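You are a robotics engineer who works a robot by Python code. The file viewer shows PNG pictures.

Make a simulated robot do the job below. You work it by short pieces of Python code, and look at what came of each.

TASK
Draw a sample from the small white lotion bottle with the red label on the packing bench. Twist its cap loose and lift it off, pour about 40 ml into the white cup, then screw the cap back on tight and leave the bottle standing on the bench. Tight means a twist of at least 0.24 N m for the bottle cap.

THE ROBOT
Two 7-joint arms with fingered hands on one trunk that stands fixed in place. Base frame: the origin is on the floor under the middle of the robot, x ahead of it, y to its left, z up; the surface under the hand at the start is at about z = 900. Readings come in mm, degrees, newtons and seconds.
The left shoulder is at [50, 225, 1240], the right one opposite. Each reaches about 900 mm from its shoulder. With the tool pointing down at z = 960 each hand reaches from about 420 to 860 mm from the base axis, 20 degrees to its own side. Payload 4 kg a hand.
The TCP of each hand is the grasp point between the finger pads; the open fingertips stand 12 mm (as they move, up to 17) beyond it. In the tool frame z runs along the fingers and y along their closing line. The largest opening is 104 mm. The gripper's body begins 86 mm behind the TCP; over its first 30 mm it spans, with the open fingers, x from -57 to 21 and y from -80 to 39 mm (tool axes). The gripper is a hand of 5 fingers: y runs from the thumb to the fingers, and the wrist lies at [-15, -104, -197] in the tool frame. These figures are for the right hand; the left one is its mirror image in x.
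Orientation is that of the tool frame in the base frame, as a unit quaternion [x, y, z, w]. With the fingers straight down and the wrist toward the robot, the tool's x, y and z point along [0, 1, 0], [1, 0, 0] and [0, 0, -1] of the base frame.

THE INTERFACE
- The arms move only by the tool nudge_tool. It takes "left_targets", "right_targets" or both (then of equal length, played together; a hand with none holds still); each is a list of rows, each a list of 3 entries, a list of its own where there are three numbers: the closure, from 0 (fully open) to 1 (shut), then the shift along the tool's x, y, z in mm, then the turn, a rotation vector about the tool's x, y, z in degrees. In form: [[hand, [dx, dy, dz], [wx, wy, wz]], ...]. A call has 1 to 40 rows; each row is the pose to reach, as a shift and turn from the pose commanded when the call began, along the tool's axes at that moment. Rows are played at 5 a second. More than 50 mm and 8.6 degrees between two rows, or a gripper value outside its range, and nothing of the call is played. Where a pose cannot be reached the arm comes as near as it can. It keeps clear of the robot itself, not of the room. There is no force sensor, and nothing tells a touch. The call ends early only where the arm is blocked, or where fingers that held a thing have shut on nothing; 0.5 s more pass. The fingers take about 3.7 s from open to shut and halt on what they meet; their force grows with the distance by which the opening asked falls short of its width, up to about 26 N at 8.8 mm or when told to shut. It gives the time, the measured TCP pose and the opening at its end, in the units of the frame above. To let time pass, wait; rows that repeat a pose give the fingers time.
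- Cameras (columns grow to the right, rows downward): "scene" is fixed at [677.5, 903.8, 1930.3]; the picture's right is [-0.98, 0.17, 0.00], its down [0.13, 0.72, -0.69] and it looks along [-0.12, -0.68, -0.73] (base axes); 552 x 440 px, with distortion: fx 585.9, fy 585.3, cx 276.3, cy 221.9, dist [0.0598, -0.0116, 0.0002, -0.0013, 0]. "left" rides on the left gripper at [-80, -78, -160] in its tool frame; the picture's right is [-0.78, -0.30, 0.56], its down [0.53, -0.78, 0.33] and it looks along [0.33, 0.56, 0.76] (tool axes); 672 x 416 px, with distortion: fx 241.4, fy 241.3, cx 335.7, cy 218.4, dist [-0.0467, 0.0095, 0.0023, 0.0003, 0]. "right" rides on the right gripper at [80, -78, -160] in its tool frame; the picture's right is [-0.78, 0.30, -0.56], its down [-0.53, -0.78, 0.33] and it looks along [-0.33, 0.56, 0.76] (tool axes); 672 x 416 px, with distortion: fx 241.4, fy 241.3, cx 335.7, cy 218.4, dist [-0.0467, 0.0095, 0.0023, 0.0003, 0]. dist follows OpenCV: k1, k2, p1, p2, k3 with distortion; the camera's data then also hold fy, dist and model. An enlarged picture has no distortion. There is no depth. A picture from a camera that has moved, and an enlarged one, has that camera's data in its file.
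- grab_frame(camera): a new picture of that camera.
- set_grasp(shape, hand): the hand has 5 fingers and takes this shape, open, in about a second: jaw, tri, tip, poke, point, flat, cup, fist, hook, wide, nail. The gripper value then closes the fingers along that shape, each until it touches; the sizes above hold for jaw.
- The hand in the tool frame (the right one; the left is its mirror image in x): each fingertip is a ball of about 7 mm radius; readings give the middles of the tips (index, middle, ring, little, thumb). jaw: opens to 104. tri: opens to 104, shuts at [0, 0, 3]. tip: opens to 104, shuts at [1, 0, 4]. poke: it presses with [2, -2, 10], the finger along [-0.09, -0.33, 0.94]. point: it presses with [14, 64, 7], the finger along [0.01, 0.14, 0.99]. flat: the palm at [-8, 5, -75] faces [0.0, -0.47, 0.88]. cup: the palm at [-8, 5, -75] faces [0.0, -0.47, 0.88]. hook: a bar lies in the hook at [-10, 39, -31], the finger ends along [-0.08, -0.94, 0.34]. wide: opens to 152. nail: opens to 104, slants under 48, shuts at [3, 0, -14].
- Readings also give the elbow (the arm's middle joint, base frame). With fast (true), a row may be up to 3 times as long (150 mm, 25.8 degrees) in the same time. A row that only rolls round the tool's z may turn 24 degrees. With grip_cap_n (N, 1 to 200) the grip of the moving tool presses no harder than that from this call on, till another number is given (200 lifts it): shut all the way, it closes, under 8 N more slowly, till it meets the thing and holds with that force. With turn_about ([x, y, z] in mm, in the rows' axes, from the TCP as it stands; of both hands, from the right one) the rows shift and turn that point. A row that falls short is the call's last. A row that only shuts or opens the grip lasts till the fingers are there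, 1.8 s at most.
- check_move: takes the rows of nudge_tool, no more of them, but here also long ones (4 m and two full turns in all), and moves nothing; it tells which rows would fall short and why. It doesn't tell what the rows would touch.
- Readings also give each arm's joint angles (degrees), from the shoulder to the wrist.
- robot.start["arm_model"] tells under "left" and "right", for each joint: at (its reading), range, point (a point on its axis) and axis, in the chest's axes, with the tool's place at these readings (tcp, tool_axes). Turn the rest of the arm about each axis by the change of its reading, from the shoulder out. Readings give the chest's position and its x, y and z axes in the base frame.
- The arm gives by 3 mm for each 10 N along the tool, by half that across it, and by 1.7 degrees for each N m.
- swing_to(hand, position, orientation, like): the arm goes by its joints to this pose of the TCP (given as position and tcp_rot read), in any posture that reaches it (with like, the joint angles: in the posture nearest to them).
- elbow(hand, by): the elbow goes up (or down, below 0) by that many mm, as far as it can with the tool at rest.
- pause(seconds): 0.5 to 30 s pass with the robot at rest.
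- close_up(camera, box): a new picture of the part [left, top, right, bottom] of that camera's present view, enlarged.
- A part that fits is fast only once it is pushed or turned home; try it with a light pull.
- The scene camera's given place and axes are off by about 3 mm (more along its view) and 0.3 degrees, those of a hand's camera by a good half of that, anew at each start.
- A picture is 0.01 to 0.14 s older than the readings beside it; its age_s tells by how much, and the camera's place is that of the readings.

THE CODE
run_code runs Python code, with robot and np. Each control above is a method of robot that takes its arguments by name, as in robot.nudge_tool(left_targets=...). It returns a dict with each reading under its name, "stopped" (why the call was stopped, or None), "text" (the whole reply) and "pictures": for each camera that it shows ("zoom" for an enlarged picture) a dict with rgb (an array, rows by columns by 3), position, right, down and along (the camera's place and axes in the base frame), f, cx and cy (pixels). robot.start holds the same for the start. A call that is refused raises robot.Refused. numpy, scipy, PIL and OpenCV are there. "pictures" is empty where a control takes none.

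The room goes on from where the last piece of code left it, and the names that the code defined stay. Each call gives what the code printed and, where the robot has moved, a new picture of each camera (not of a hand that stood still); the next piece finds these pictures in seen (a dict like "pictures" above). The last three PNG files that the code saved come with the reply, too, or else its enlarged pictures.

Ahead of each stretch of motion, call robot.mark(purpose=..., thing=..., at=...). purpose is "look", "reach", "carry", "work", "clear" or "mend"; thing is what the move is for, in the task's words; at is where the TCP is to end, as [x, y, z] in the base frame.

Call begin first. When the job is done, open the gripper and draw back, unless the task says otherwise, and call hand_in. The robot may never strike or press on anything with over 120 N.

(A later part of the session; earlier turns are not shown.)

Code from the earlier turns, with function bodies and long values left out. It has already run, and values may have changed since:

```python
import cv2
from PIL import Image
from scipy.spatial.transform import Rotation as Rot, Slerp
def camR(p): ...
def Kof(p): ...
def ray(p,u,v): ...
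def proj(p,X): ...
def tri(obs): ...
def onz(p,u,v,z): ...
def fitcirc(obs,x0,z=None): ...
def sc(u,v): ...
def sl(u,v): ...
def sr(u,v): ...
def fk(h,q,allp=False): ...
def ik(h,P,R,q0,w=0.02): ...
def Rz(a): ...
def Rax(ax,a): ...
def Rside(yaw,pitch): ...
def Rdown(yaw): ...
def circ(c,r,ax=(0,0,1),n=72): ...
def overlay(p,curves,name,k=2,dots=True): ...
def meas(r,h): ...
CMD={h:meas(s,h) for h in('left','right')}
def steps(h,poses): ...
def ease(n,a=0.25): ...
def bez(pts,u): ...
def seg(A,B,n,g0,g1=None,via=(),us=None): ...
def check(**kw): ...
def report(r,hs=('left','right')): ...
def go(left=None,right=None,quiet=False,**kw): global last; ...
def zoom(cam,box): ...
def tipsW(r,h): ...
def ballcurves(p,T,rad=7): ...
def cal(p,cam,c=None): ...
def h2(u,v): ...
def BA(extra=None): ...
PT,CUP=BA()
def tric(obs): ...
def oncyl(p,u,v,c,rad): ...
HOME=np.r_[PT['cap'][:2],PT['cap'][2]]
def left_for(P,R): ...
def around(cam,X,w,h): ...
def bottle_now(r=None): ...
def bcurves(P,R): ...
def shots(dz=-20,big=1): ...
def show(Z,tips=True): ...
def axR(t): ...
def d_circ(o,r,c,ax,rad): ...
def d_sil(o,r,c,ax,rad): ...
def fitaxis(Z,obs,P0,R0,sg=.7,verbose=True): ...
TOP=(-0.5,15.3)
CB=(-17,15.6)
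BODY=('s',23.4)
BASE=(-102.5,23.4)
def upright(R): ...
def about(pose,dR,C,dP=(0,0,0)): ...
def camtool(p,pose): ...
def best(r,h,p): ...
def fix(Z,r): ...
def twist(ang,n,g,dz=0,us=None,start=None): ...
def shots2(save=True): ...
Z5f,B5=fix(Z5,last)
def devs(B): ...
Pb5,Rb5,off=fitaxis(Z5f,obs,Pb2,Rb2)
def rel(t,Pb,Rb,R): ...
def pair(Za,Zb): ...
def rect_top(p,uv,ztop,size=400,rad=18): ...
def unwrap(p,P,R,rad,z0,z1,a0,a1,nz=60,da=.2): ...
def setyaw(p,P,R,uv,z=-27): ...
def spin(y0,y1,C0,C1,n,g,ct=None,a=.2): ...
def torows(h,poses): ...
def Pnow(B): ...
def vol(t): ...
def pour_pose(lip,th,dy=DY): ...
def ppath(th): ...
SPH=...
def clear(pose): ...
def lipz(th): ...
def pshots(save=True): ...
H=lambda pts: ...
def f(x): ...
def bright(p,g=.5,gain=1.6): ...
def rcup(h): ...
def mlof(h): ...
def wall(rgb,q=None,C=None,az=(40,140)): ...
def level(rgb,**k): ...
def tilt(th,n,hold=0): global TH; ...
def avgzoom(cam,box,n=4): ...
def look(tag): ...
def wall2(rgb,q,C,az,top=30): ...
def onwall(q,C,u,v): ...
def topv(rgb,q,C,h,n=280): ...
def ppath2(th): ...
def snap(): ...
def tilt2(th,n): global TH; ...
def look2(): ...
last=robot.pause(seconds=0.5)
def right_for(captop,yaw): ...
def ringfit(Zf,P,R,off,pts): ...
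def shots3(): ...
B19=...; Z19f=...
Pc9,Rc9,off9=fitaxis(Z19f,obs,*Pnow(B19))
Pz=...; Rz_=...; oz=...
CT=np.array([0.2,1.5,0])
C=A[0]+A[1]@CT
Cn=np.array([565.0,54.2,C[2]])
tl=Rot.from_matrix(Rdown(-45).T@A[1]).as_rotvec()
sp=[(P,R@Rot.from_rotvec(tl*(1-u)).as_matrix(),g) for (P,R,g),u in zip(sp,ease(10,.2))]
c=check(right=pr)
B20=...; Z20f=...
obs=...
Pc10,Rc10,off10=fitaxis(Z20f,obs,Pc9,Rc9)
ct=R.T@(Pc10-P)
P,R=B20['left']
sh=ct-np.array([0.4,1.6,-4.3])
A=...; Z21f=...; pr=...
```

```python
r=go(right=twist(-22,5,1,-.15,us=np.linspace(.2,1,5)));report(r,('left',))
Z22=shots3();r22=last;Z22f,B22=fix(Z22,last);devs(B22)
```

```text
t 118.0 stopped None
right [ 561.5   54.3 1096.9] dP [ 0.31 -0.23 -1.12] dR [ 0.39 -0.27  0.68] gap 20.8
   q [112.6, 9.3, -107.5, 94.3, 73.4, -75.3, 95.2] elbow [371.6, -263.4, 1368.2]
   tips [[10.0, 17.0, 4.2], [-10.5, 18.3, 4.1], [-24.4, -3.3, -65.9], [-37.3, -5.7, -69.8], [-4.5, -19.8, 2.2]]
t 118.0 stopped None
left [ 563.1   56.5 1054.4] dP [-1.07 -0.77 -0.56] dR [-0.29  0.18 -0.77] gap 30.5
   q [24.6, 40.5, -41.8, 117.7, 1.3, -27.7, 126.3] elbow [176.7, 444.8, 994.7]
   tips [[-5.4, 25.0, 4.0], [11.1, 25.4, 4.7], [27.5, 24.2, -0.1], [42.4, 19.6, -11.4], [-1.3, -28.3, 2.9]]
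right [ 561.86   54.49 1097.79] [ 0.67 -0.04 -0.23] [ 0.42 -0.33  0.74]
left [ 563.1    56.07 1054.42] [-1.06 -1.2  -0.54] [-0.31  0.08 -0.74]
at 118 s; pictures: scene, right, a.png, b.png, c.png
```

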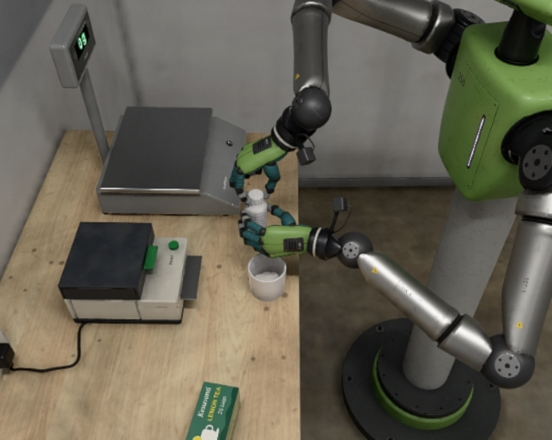

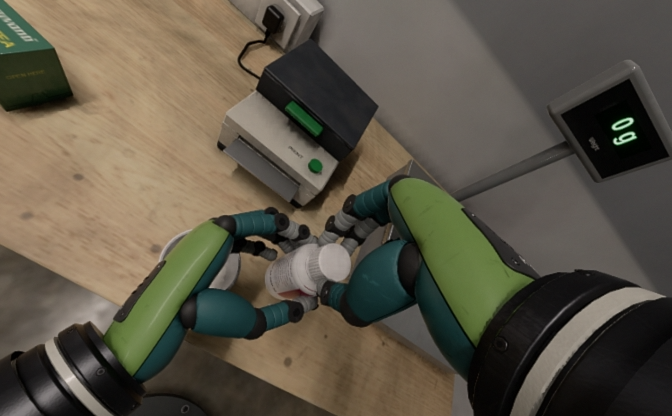

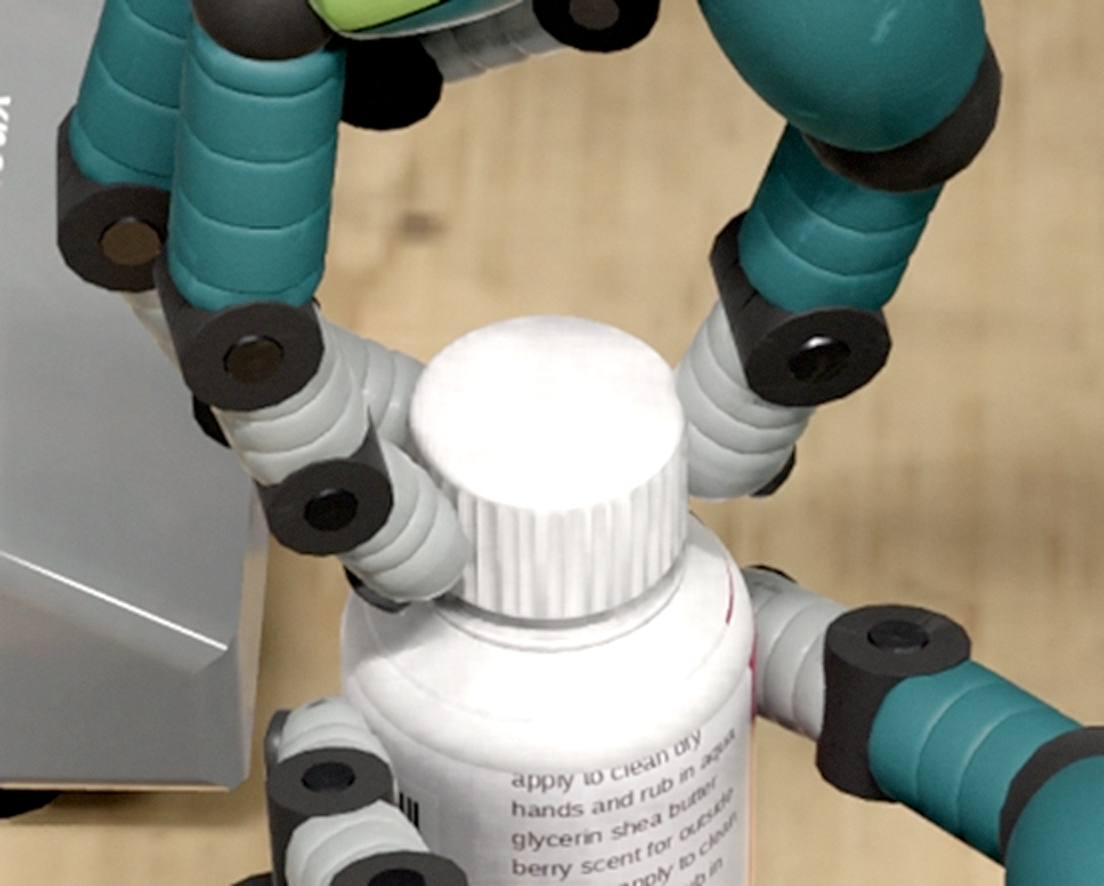

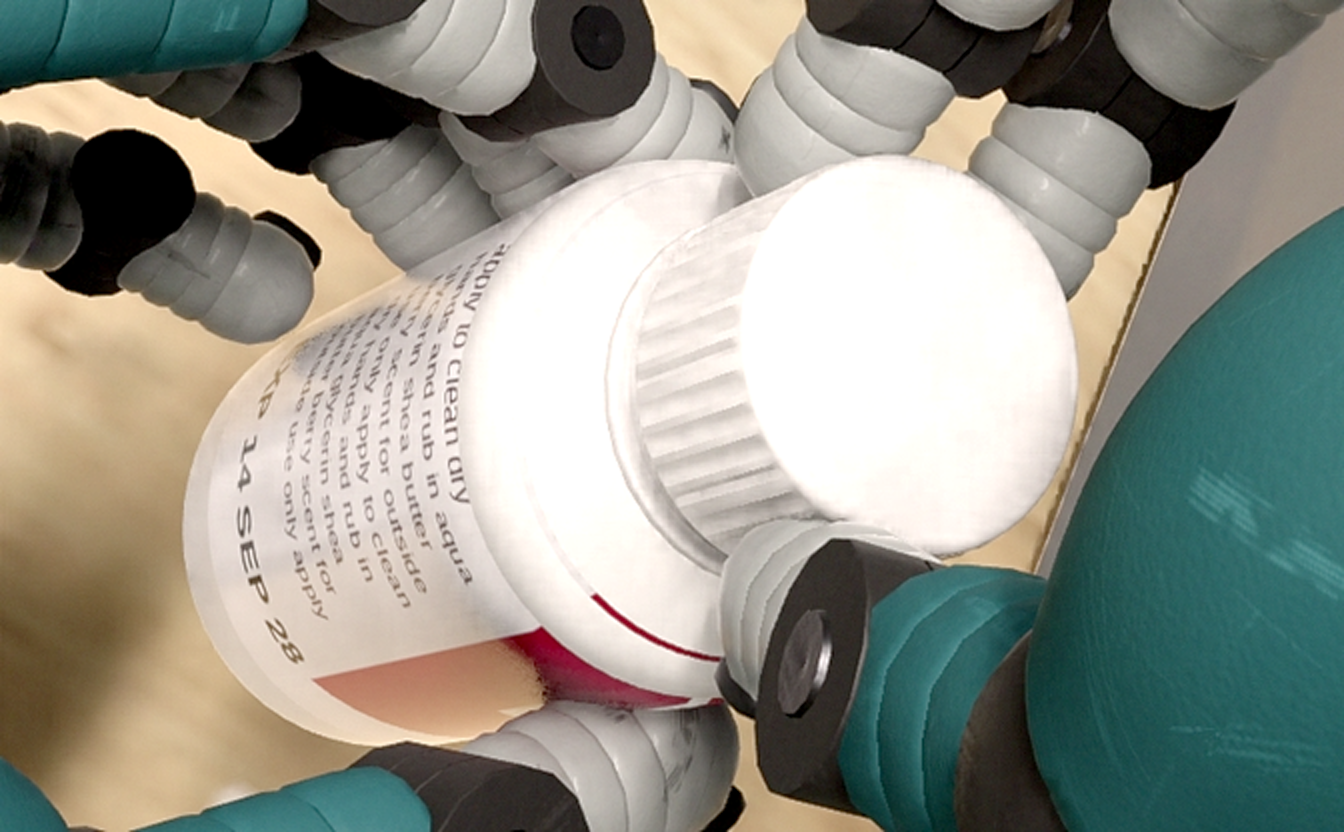

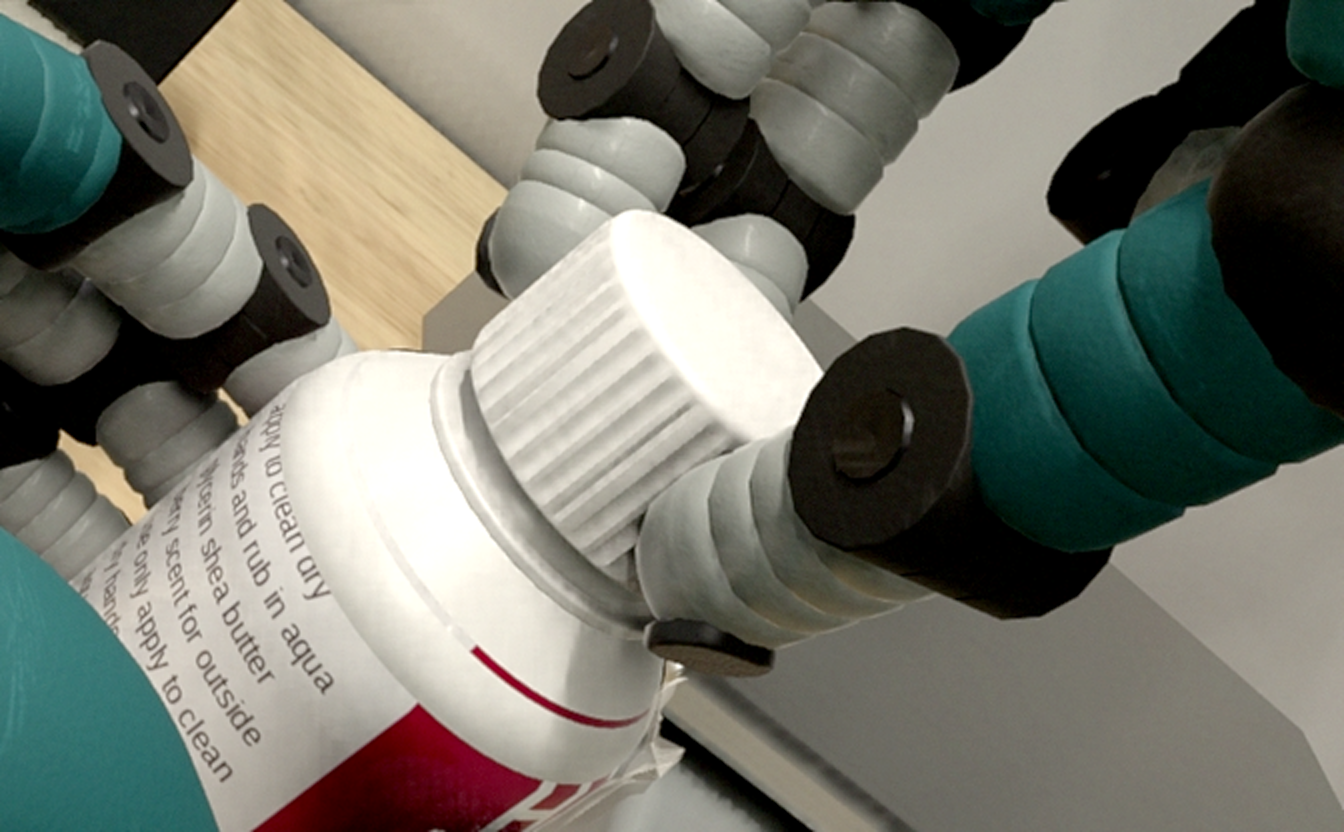

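```python
r=go(right=twist(-10,3,1,0,us=np.linspace(1/3,1,3)));report(r,('left',))
Z23=shots3();r23=last;Z23f,B23=fix(Z23,last);devs(B23)
Image.fromarray(np.hstack([Z22['left']['rgb'],Z23['left']['rgb']])).save('b.png')
```

```text
t 119.1 stopped None
right [ 562.7   55.4 1096.9] dP [ 1.49  0.61 -1.12] dR [-0.   -0.57  0.01] gap 18.2
   q [112.5, 5.6, -107.7, 90.8, 75.2, -81.8, 103.5] elbow [377.1, -241.4, 1366.5]
   tips [[7.6, 8.0, -0.2], [-9.8, 10.3, 1.3], [-24.4, -3.3, -65.9], [-37.3, -5.7, -69.8], [14.9, 3.1, -6.2]]
t 119.1 stopped None
left [ 562.6   55.5 1056.1] dP [-1.57 -1.77  1.14] dR [-0.21 -0.29 -0.58] gap 29.9
   q [24.3, 40.3, -41.6, 118.0, 0.7, -28.0, 126.2] elbow [175.7, 440.3, 994.4]
   tips [[-4.2, 22.2, 4.0], [10.0, 23.8, 3.6], [27.5, 24.2, -0.1], [42.4, 19.6, -11.4], [2.9, -30.0, 2.5]]
right [ 562.99   54.98 1097.23] [ 1.78  0.19 -0.79] [ 0.04 -0.54 -0.01]
left [ 562.03   55.48 1055.74] [-2.13 -1.79  0.78] [-0.15 -0.34 -0.51]
at 119 s; pictures: scene, right, a.png, c.png, b.png
```

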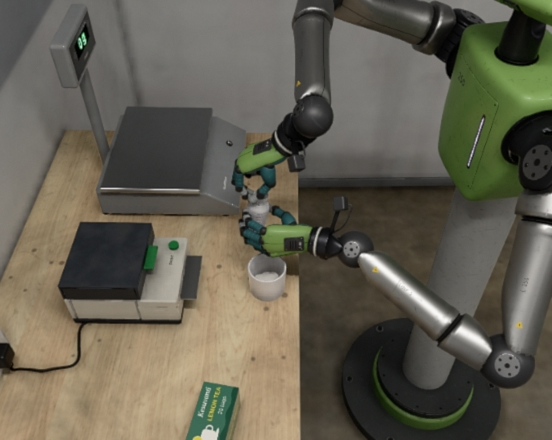

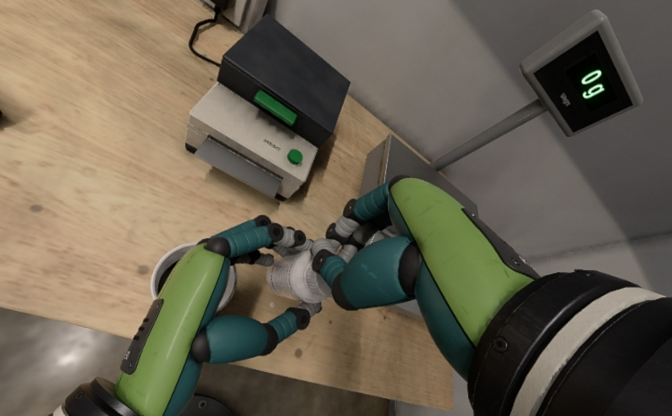

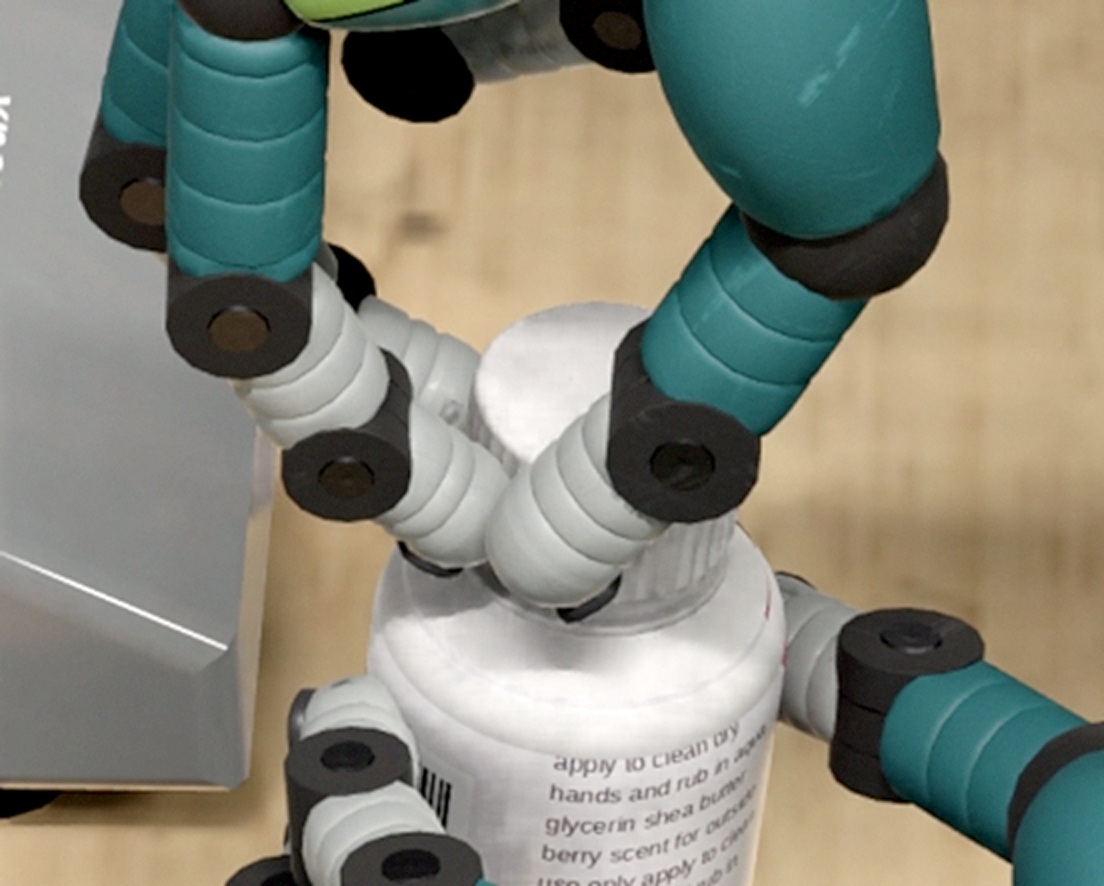

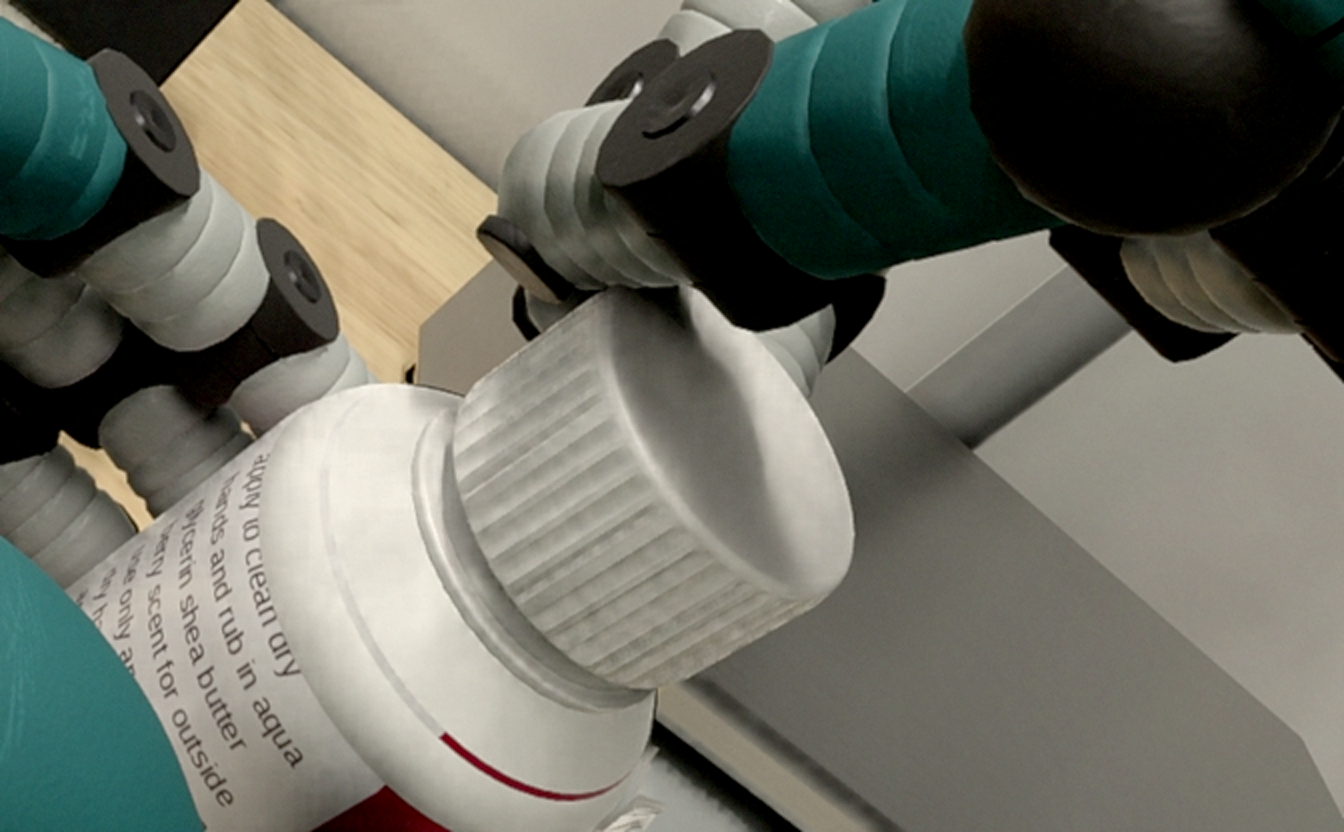

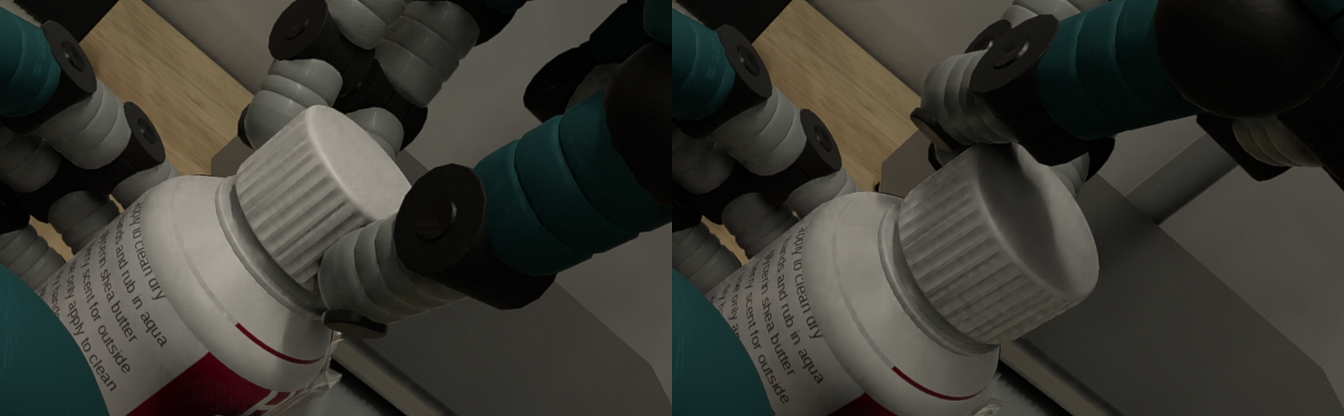

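```python
A=CMD['right']
pr=[(A[0]+A[1]@np.array(d,float),A[1],g) for d,g in(((2,3,-.5),1),((5,7,-2),1),((8,10,-7),1),((9,11,-16),1),((9,12,-28),.9))]
REST=(np.array([600,-60,1200.]),Rdown(0))
pr+=seg(pr[-1][:2],REST,9,.8,0,via=[pr[-1][0]+[5,-10,55]],us=np.array([.12,.25,.39,.53,.66,.78,.89,.96,1]))
print(steps('right',pr))
robot.mark(purpose='clear',thing='bottle cap',at=REST[0].tolist())
r=go(right=pr);report(r,('left',))
Z24=shots(dz=-40,big=1);Z24['left']=zoom('left',[290,185,450,310]);r24=last;Z24f,B24=fix(Z24,last);devs(B24)
for (c,p),n in zip(Z24.items(),'abc'): overlay(p,[],n+'.png')
```

```text
[21.6  2.4]
STOPPED t: 120.8
left_position: [565.0, 58.0, 1054.8]
left_tcp_rot: [0.447, 0.617, -0.339, 0.552]
left_finger_gap: 31.5
left_shape: jaw
left_fingertips: [[-3.8, 25.5, 4.6], [10.0, 23.8, 3.6], [27.0, 20.6, 0.0], [42.4, 19.6, -11.4], [-5.4, -28.1, 3.8]]
left_joint angles: [23.8, 40.1, -41.1, 117.7, 0.1, -27.6, 126.3]
left_elbow: [173.1, 439.3, 992.9]
right_position: [575.7, 58.6, 1112.6]
right_tcp_rot: [0.805, 0.594, 0.001, -0.001]
right_finger_gap: 6.0
right_shape: tri
right_fingertips: [[7.0, 7.9, 5.2], [-8.6, 4.2, 1.4], [-25.1, -4.7, -67.0], [-36.9, -3.6, -71.9], [7.7, -3.7, -1.8]]
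right_joint angles: [112.6, 4.7, -106.4, 86.5, 76.6, -82.2, 99.9]
right_elbow: [377.7, -235.2, 1370.2]
right joints allow a turn about the tool's z of: [80.0, -170.0]
chest position: [-0.0, 1.0, 1240.7]
chest axes: [[1.0, 0.0, 0.0], [0.0, 1.0, 0.0], [0.0, 0.0, 1.0]]
stopped in row 4 (right hand): the held thing left the tool; the commanded pose is now the measured one
t 120.8 stopped stopped in row 4 (right hand): the held thing left the tool; the commanded pose is now the measured one
right [ 575.7   58.6 1112.6] dP [-24.3 118.6 -87.4] dR [  0.16   0.   -17.15] gap 6.0
   q [112.6, 4.7, -106.4, 86.5, 76.6, -82.2, 99.9] elbow [377.7, -235.2, 1370.2]
   tips [[7.0, 7.9, 5.2], [-8.6, 4.2, 1.4], [-25.1, -4.7, -67.0], [-36.9, -3.6, -71.9], [7.7, -3.7, -1.8]]
t 120.8 stopped stopped in row 4 (right hand): the held thing left the tool; the commanded pose is now the measured one
left [ 565.    58.  1054.8] dP [ 0.83  0.73 -0.16] dR [-0.16 -0.54 -0.24] gap 31.5
   q [23.8, 40.1, -41.1, 117.7, 0.1, -27.6, 126.3] elbow [173.1, 439.3, 992.9]
   tips [[-3.8, 25.5, 4.6], [10.0, 23.8, 3.6], [27.0, 20.6, 0.0], [42.4, 19.6, -11.4], [-5.4, -28.1, 3.8]]
right [ 575.91   59.86 1112.17] [-24.09 119.86 -87.83] [  0.22  -0.03 -17.13]
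left [ 564.42   57.91 1054.52] [ 0.26  0.63 -0.44] [-0.21 -0.57 -0.21]
at 121 s; pictures: scene, right, a.png, b.png, c.png
```

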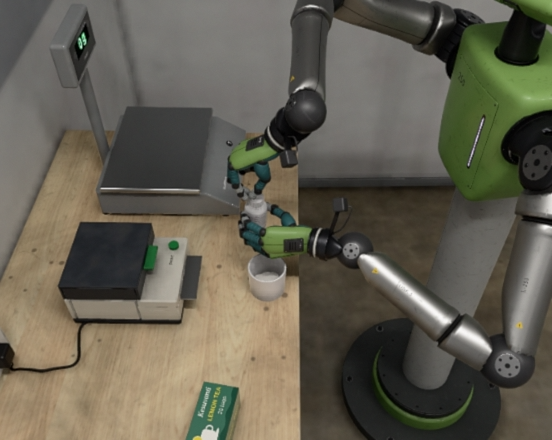

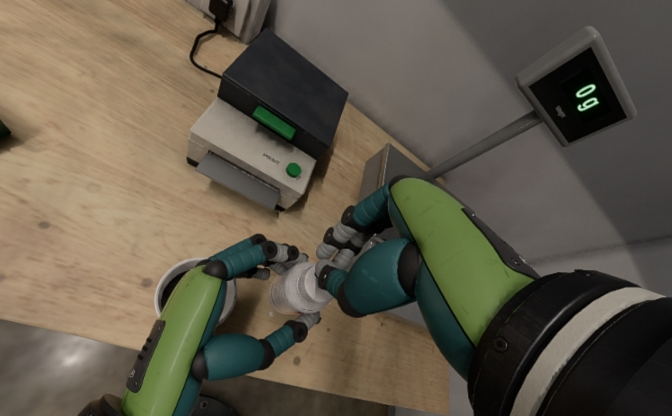

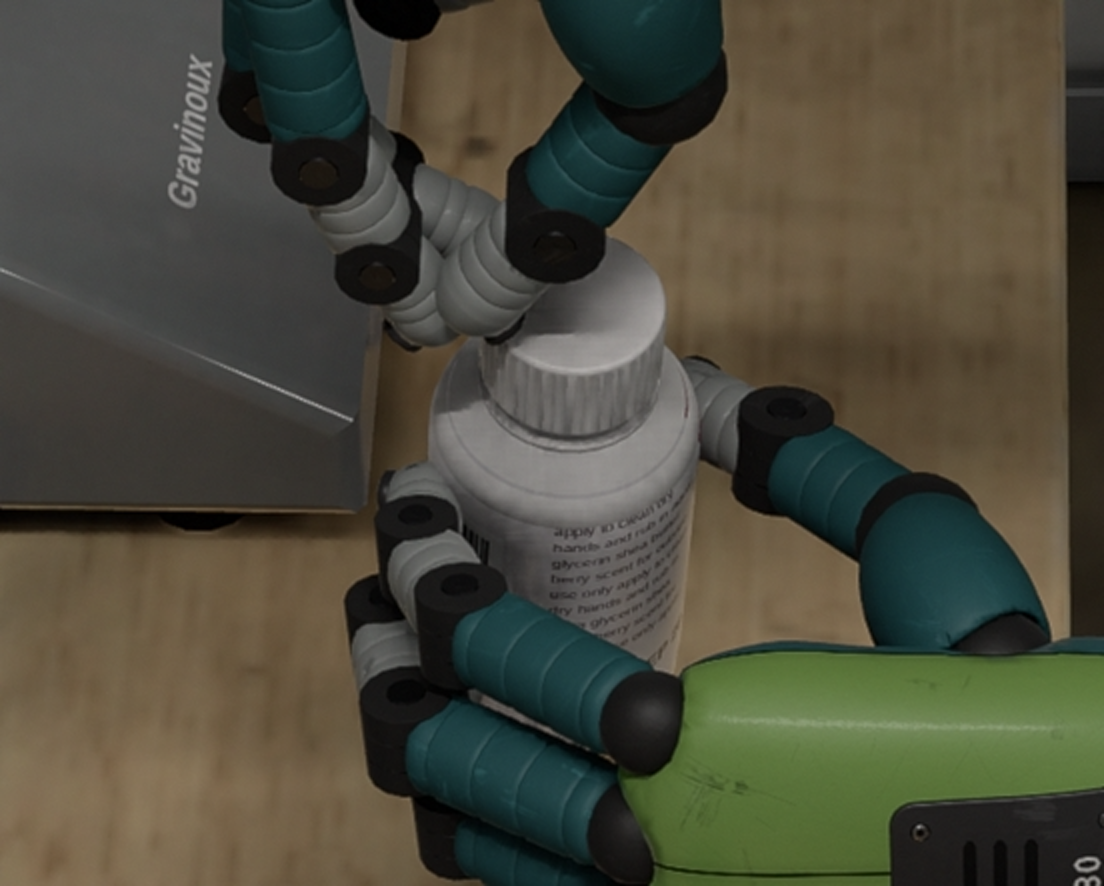

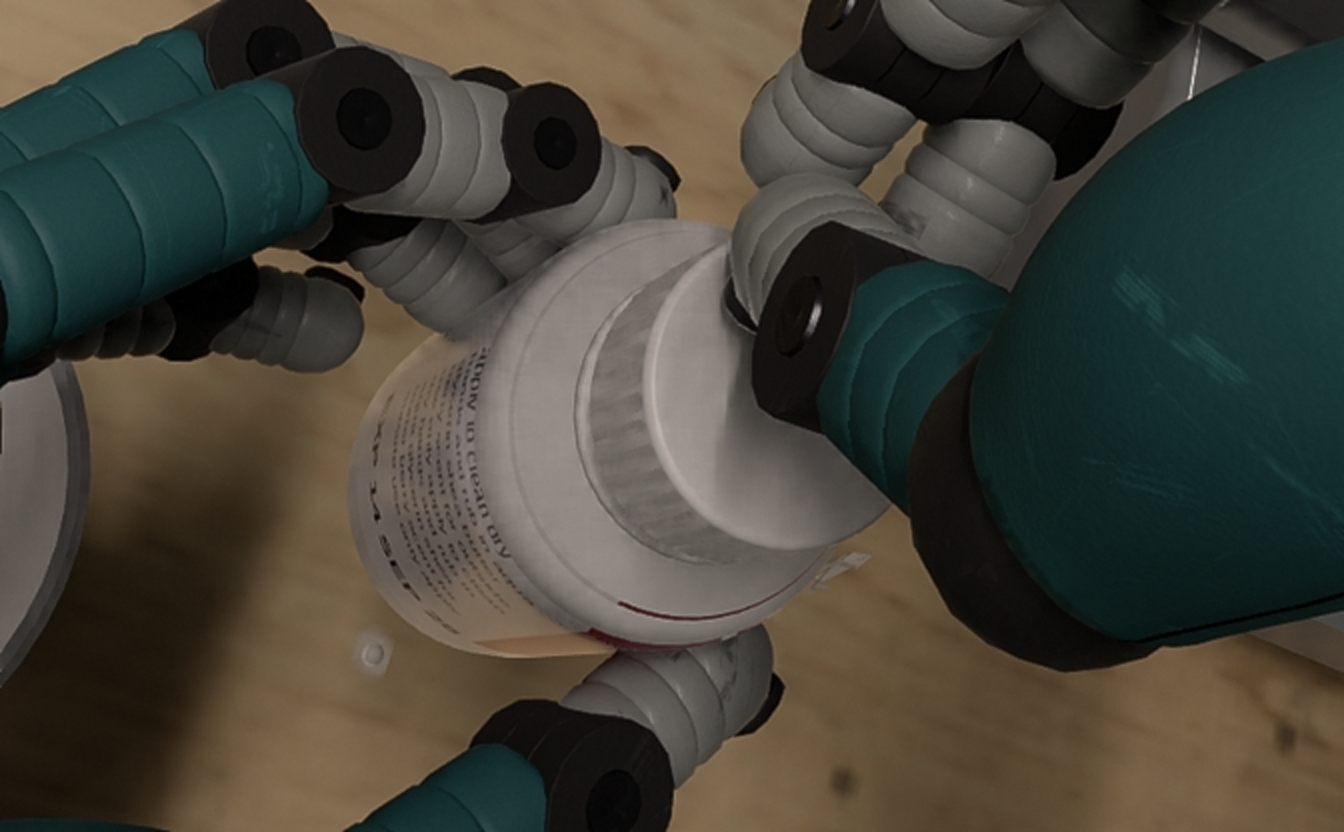

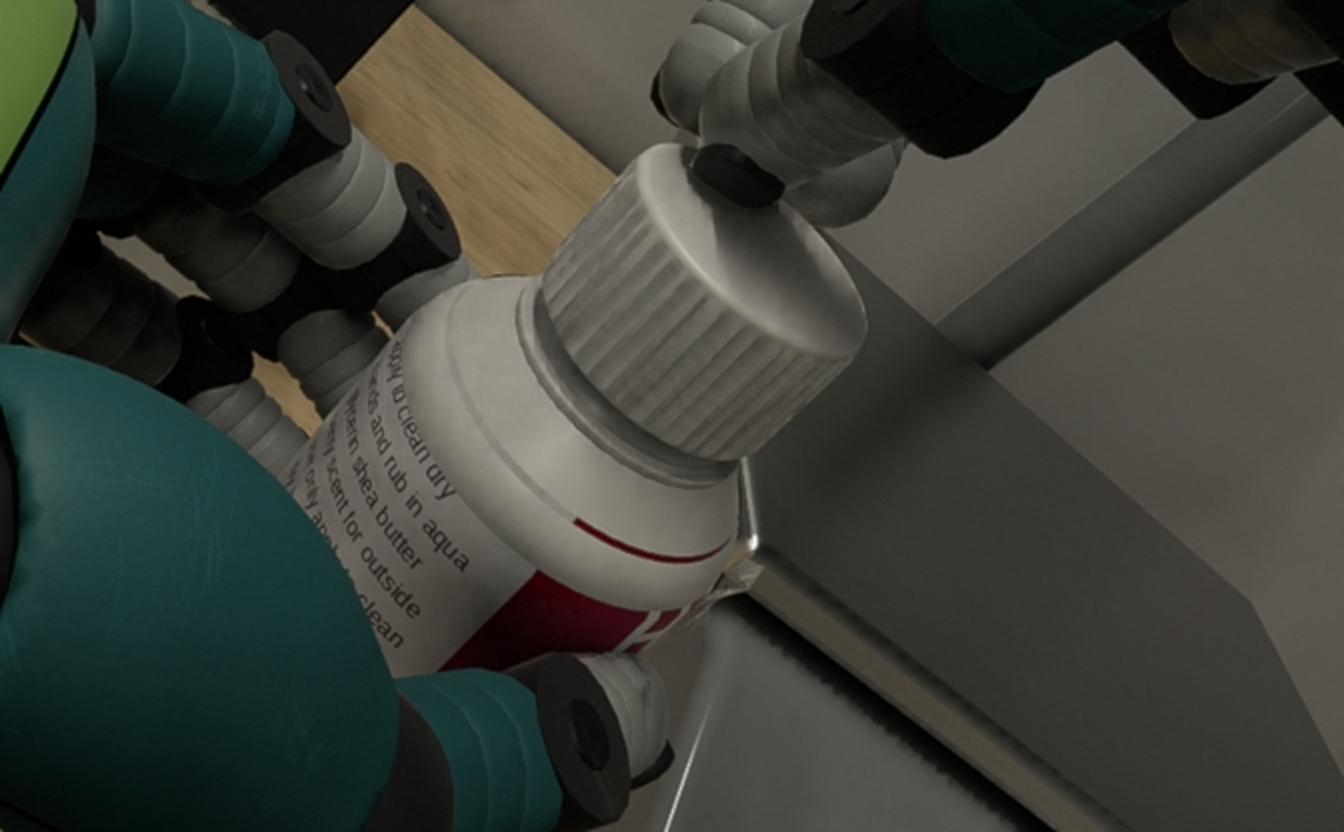

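```python
CMD['right']=B24['right'];A=CMD['right']
REST=(np.array([625,0,1195.]),Rdown(5))
pr=[(A[0]+[2,0,5],A[1],1),(A[0]+[4,-1,15],A[1],.95)]
pr+=seg(pr[-1][:2],REST,8,.8,0,via=[pr[-1][0]+[8,-5,45]],us=np.array([.14,.29,.45,.61,.76,.88,.96,1]))
robot.mark(purpose='clear',thing='bottle cap',at=REST[0].tolist())
r=go(right=pr);report(r,('left',))
Z25=shots(dz=-40,big=1);Z25['left']=zoom('left',[290,185,450,310]);r25=last;Z25f,B25=fix(Z25,last);devs(B25)
for (c,p),n in zip(Z25.items(),'abc'): overlay(p,[],n+'.png')
```

```text
t 123.5 stopped None
right [ 626.1    0.2 1194. ] dP [ 1.1  0.2 -1. ] dR [-0.17  0.15 -0.22] gap 76.2
   q [114.8, 17.2, -100.1, 82.8, 81.2, -72.7, 63.6] elbow [362.1, -311.7, 1376.8]
   tips [[9.1, 43.3, 3.6], [-9.6, 43.8, 4.3], [-24.6, -7.5, -55.8], [-35.4, -8.7, -62.1], [0.4, -44.0, 2.4]]
t 123.5 stopped None
left [ 564.6   57.5 1054.7] dP [ 0.43  0.23 -0.26] dR [-0.19 -0.44 -0.12] gap 31.6
   q [24.1, 40.2, -41.2, 117.7, 0.4, -27.9, 126.2] elbow [177.5, 441.9, 994.4]
   tips [[-5.3, 25.1, 3.5], [10.0, 23.8, 3.6], [26.7, 21.7, -0.1], [42.4, 19.6, -11.4], [-2.2, -28.2, 2.5]]
right [ 625.59    0.8  1194.15] [ 0.59  0.8  -0.85] [-0.17  0.17 -0.15]
left [ 564.5    57.77 1054.82] [ 0.34  0.49 -0.14] [-0.16 -0.49 -0.13]
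at 124 s; pictures: scene, right, a.png, b.png, c.png
```

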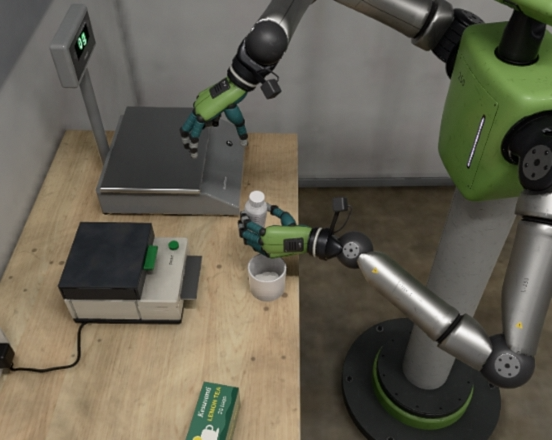

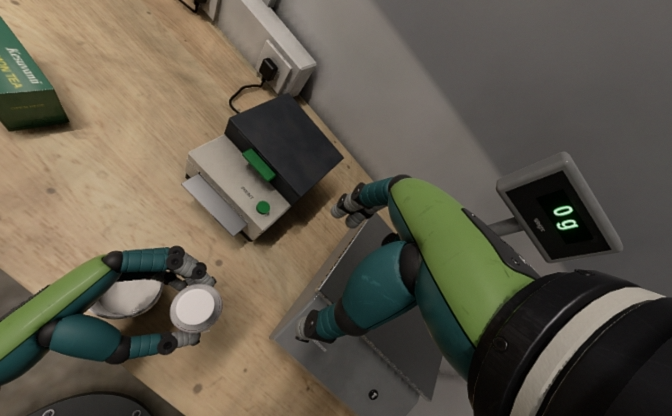

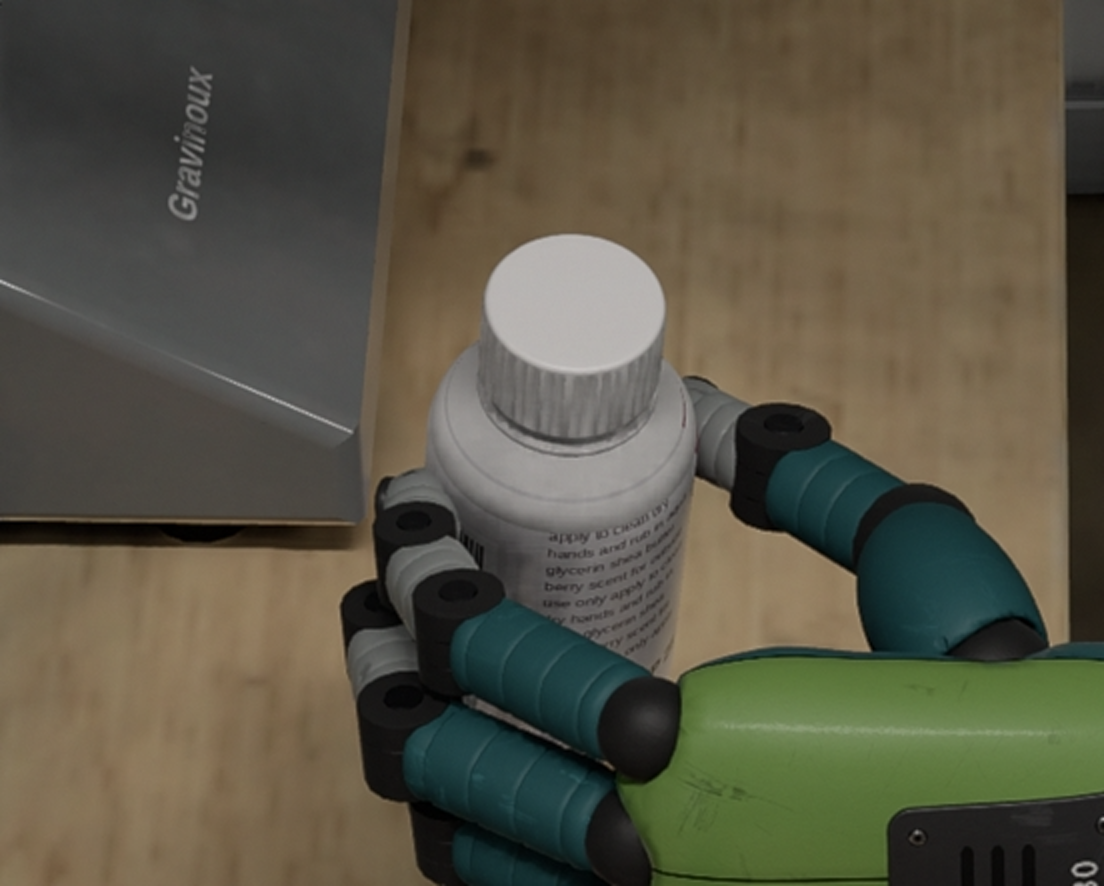

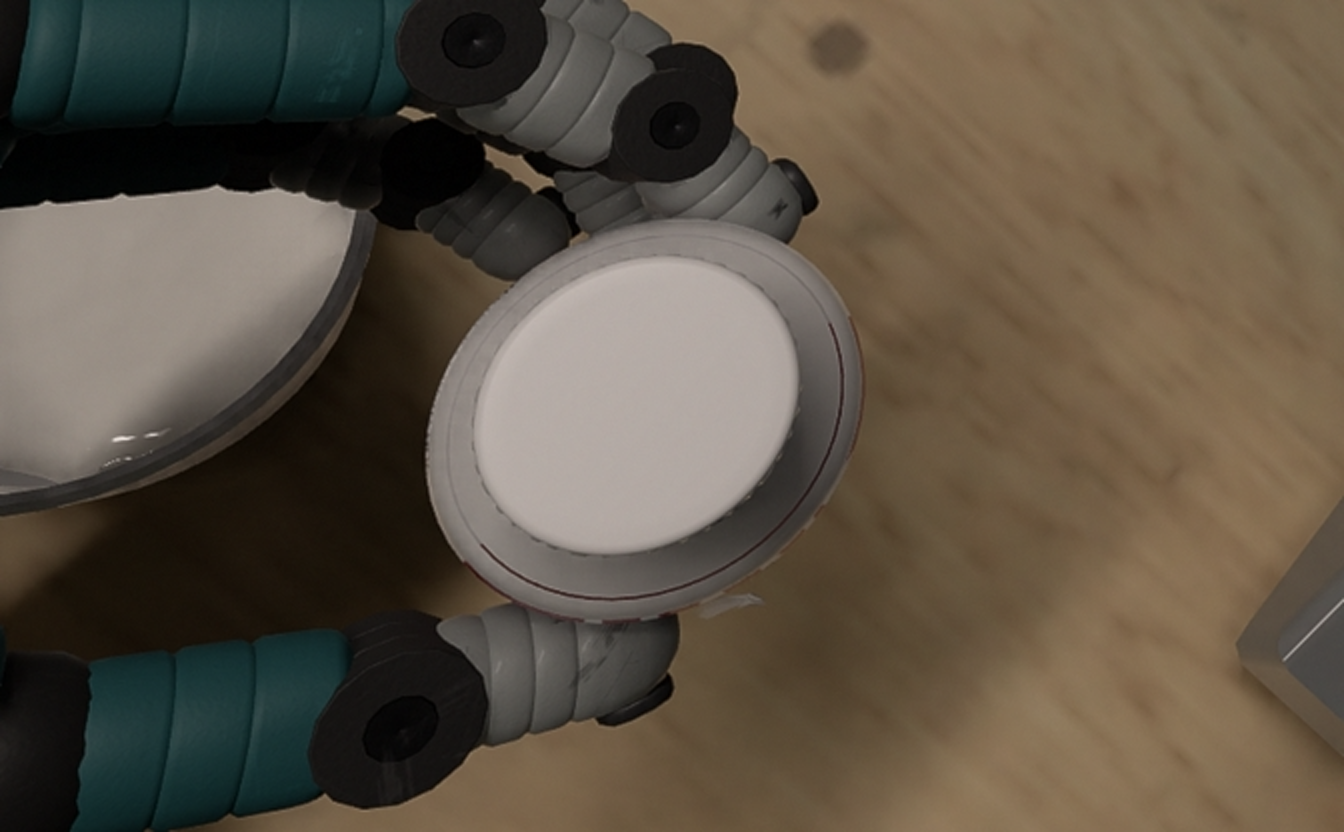

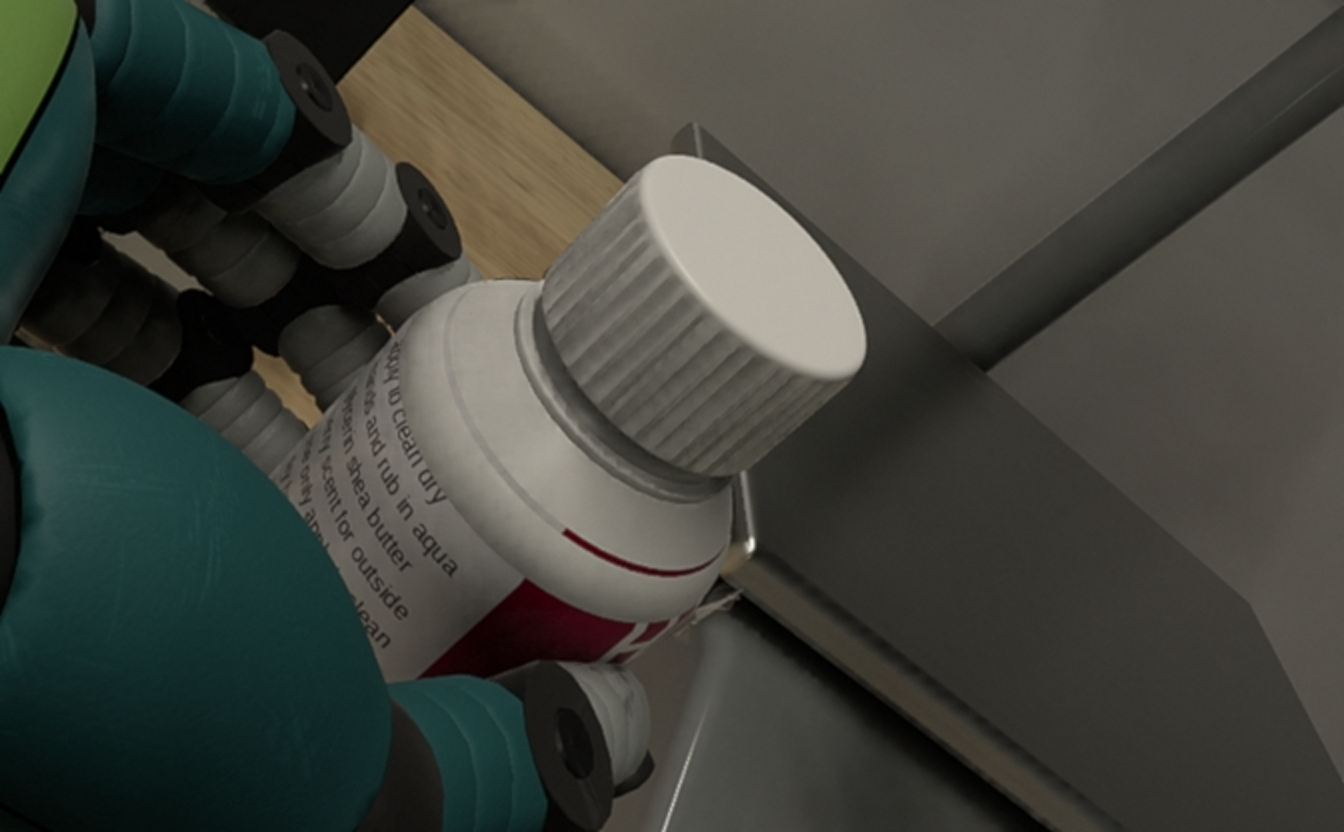

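```python
obs={'scene':[(TOP,[(484,303),(666,306),(575,234),(572,374)]),(CB,[(565,440),(477,375)]),(BODY,[(426,445),(694,470),(674,660)])],
'right':[(TOP,[(473,430),(799,370),(665,255),(610,553)]),((-33,23.4),[(425,460),(690,218),(864,370),(610,622)])],
'left':[(TOP,[(675,155),(640,190),(866,345),(835,381),(725,320),(790,218)]),(CB,[(541,300),(620,428),(720,476)]),(BODY,[(275,470),(385,345),(640,650)])]}
Pf,Rf,offf=fitaxis(Z25f,obs,Pc10,Rc10)
ringfit(Z25f,Pf,Rf,offf,{'scene':[(562,457)],'left':[(514,325),(590,453),(685,503)]})
cases=[(Z21f['left'],[(TOP,[(648,201),(617,235),(775,287),(868,430),(720,395)]),(BODY,[(90,575),(280,395)]),(CB,[(479,360),(560,520),(670,598)])],(492,652)),
(Z22f['left'],[(TOP,[(640,210),(608,245),(765,293),(705,400)]),(BODY,[(80,570),(270,403)]),(CB,[(470,365),(550,520)])],(475,650)),
(Z23f['left'],[(TOP,[(600,340),(854,520),(800,602),(680,515)]),(BODY,[(80,580),(260,436)]),(CB,[(452,450),(530,620),(650,689)])],(445,737)),
(Z25f['left'],obs['left'],(567,532))]
ims=[]
for p,ob,uv in cases:
    P,R,off=fitaxis({'left':p},{'left':ob},Pc10,np.eye(3),sg=.01,verbose=False)
    q=cal(p,'left');R,X=setyaw(q,P,R,uv);print('red end',X,np.degrees(R[:2,2]))
    u=unwrap(q,P,R,15.5,-2,-16,-70,50);u=u-cv2.GaussianBlur(u,(0,0),30);ims+= [np.clip(128+u*6,0,255),np.zeros((3,u.shape[1]))]
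Image.fromarray(np.vstack(ims).astype(np.uint8)).resize((1200,504)).save('a.png')
Rlab,_=setyaw(cal(Z25f['left'],'left'),Pf+offf['left'],Rf,(567,532))
Pl,Rl=B25['left'];HB=(Rl.T@(Pf-Pl),Rl.T@Rlab);print(HB)
d=PT['redEnd']-PT['cap'];YAW0=np.degrees(np.arctan2(d[1],d[0]));print(YAW0)
for t in Pl+np.array(last['left_fingertips'])@Rl.T: rel(t,Pf,Rf,Rl)
HP=left_for(HOME,Rz(YAW0));print(HP,np.degrees(np.arctan2(HP[1][1,2],HP[1][0,2])),[(HP[0]+HP[1]@c)[2].round()-r_ for c,r_ in SPH])
```

```text
P [ 561.81   60.88 1103.42] axis deg [-3.48  6.7 ] off {'scene': array([ 0.27, -0.26,  0.36]), 'right': array([-0.24,  0.47, -0.46]), 'left': array([-0.03, -0.15,  0.07])} 
res mm [-0.  -0.2 -0.3  0.2 -0.4 -0.3  0.1 -0.1  0.2 -0.   0.1  0.1  0.1  0.2  0.2  0.1  0.2  0.   0.  -0.  -0.2  0.2 -0.2 -0.1 -0.2 -0.  -0.1 -0.1 -0.6]
[-21.64  16.03] [-0.1  0.1 -0.   0. ]
red end [-19.37   7.58 -27.47] [-1.12  0.94]
red end [-19.07   8.31 -27.44] [-1.8   0.32]
red end [-19.53   7.16 -27.6 ] [-10.     1.49]
red end [-19.83   6.29 -27.9 ] [-4.32  7.02]
(array([-47.3 ,   2.28, -11.7 ]), array([[ 0.14, -0.26, -0.96],
       [-0.77, -0.63,  0.06],
       [-0.62,  0.73, -0.29]]))
-176.21502668221467
   along -43.1 r 25.6 [ 0.8  25.45  2.72]
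   along -57.8 r 25.2 [ 2.04 25.05 -1.44]
   along -72.9 r 26.1 [ 4.4  23.87 -9.49]
   along -84.7 r 34.2 [  8.77  22.49 -24.22]
   along -49.0 r 27.5 [ -1.76 -27.49   0.  ]
(array([745.17, 247.66, 957.33]), array([[-0.16,  0.73,  0.67],
       [ 0.25,  0.68, -0.69],
       [-0.96,  0.06, -0.29]])) -45.78762773108634 [np.float64(946.0), np.float64(950.0), np.float64(957.0), np.float64(959.0), np.float64(969.0), np.float64(913.0), np.float64(914.0), np.float64(921.0), np.float64(931.0), np.float64(937.0), np.float64(956.0), np.float64(1055.0)]
at 124 s; pictures: a.png
```

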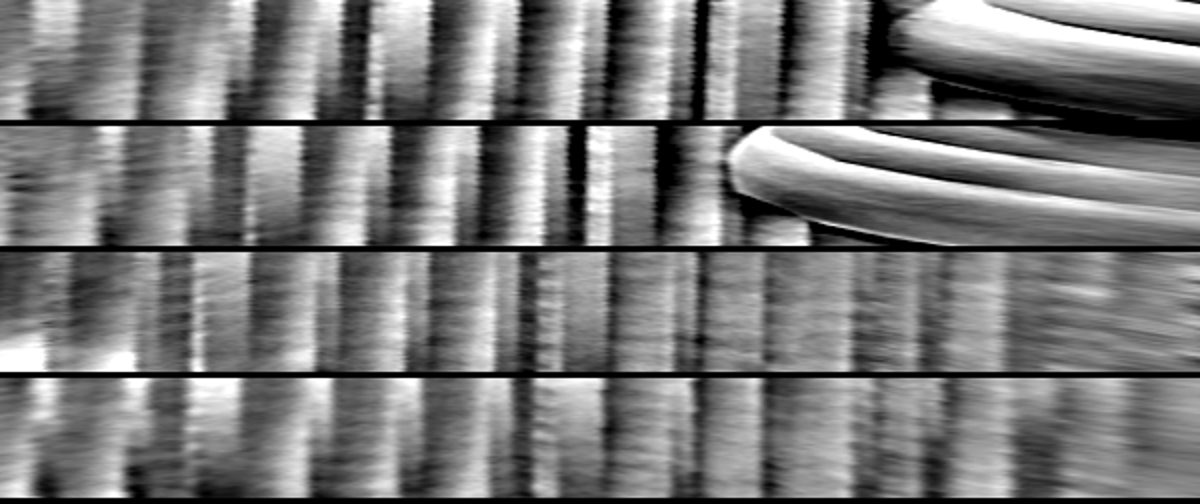

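```python
CMD['left']=(B25['left'][0]+[0,0,.4],B25['left'][1])
DEST=HOME+[-2,4,0];HP=left_for(DEST,Rz(YAW0))
pl=seg(CMD['left'],(HP[0]+[0,0,10],HP[1]),16,1,via=[[630,160,1075],HP[0]+[-10,12,125]])
print(steps('left',pl))
def bbase(p): return (p[0]+p[1]@HB[0]-105*(p[1]@HB[1])[:,2]).round()
print([(bbase(p).tolist(),clear(p[:2])[:2]) for p in pl])
c=check(left=pl)
```

```text
[28.5  1.7]
[([572.0, 55.0, 1001.0], (35, 38)), ([580.0, 68.0, 1003.0], (32, 40)), ([593.0, 86.0, 1006.0], (33, 44)), ([610.0, 109.0, 1009.0], (36, 53)), ([627.0, 132.0, 1011.0], (40, 66)), ([644.0, 153.0, 1011.0], (48, 83)), ([661.0, 173.0, 1009.0], (62, 92)), ([677.0, 192.0, 1006.0], (78, 98)), ([693.0, 208.0, 1000.0], (95, 105)), ([707.0, 223.0, 991.0], (112, 113)), ([719.0, 234.0, 980.0], (127, 118)), ([729.0, 243.0, 965.0], (140, 117)), ([737.0, 248.0, 947.0], (149, 113)), ([742.0, 250.0, 931.0], (154, 107)), ([744.0, 250.0, 918.0], (155, 103)), ([744.0, 249.0, 911.0], (156, 100))]
every row is in reach
left fingertips at the last pose, as now bent (base frame): [[765.0, 264.0, 973.0], [762.0, 268.0, 957.0], [755.0, 273.0, 943.0], [742.0, 283.0, 931.0], [725.0, 230.0, 967.0]]
at 124 s; pictures: scene, right
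```

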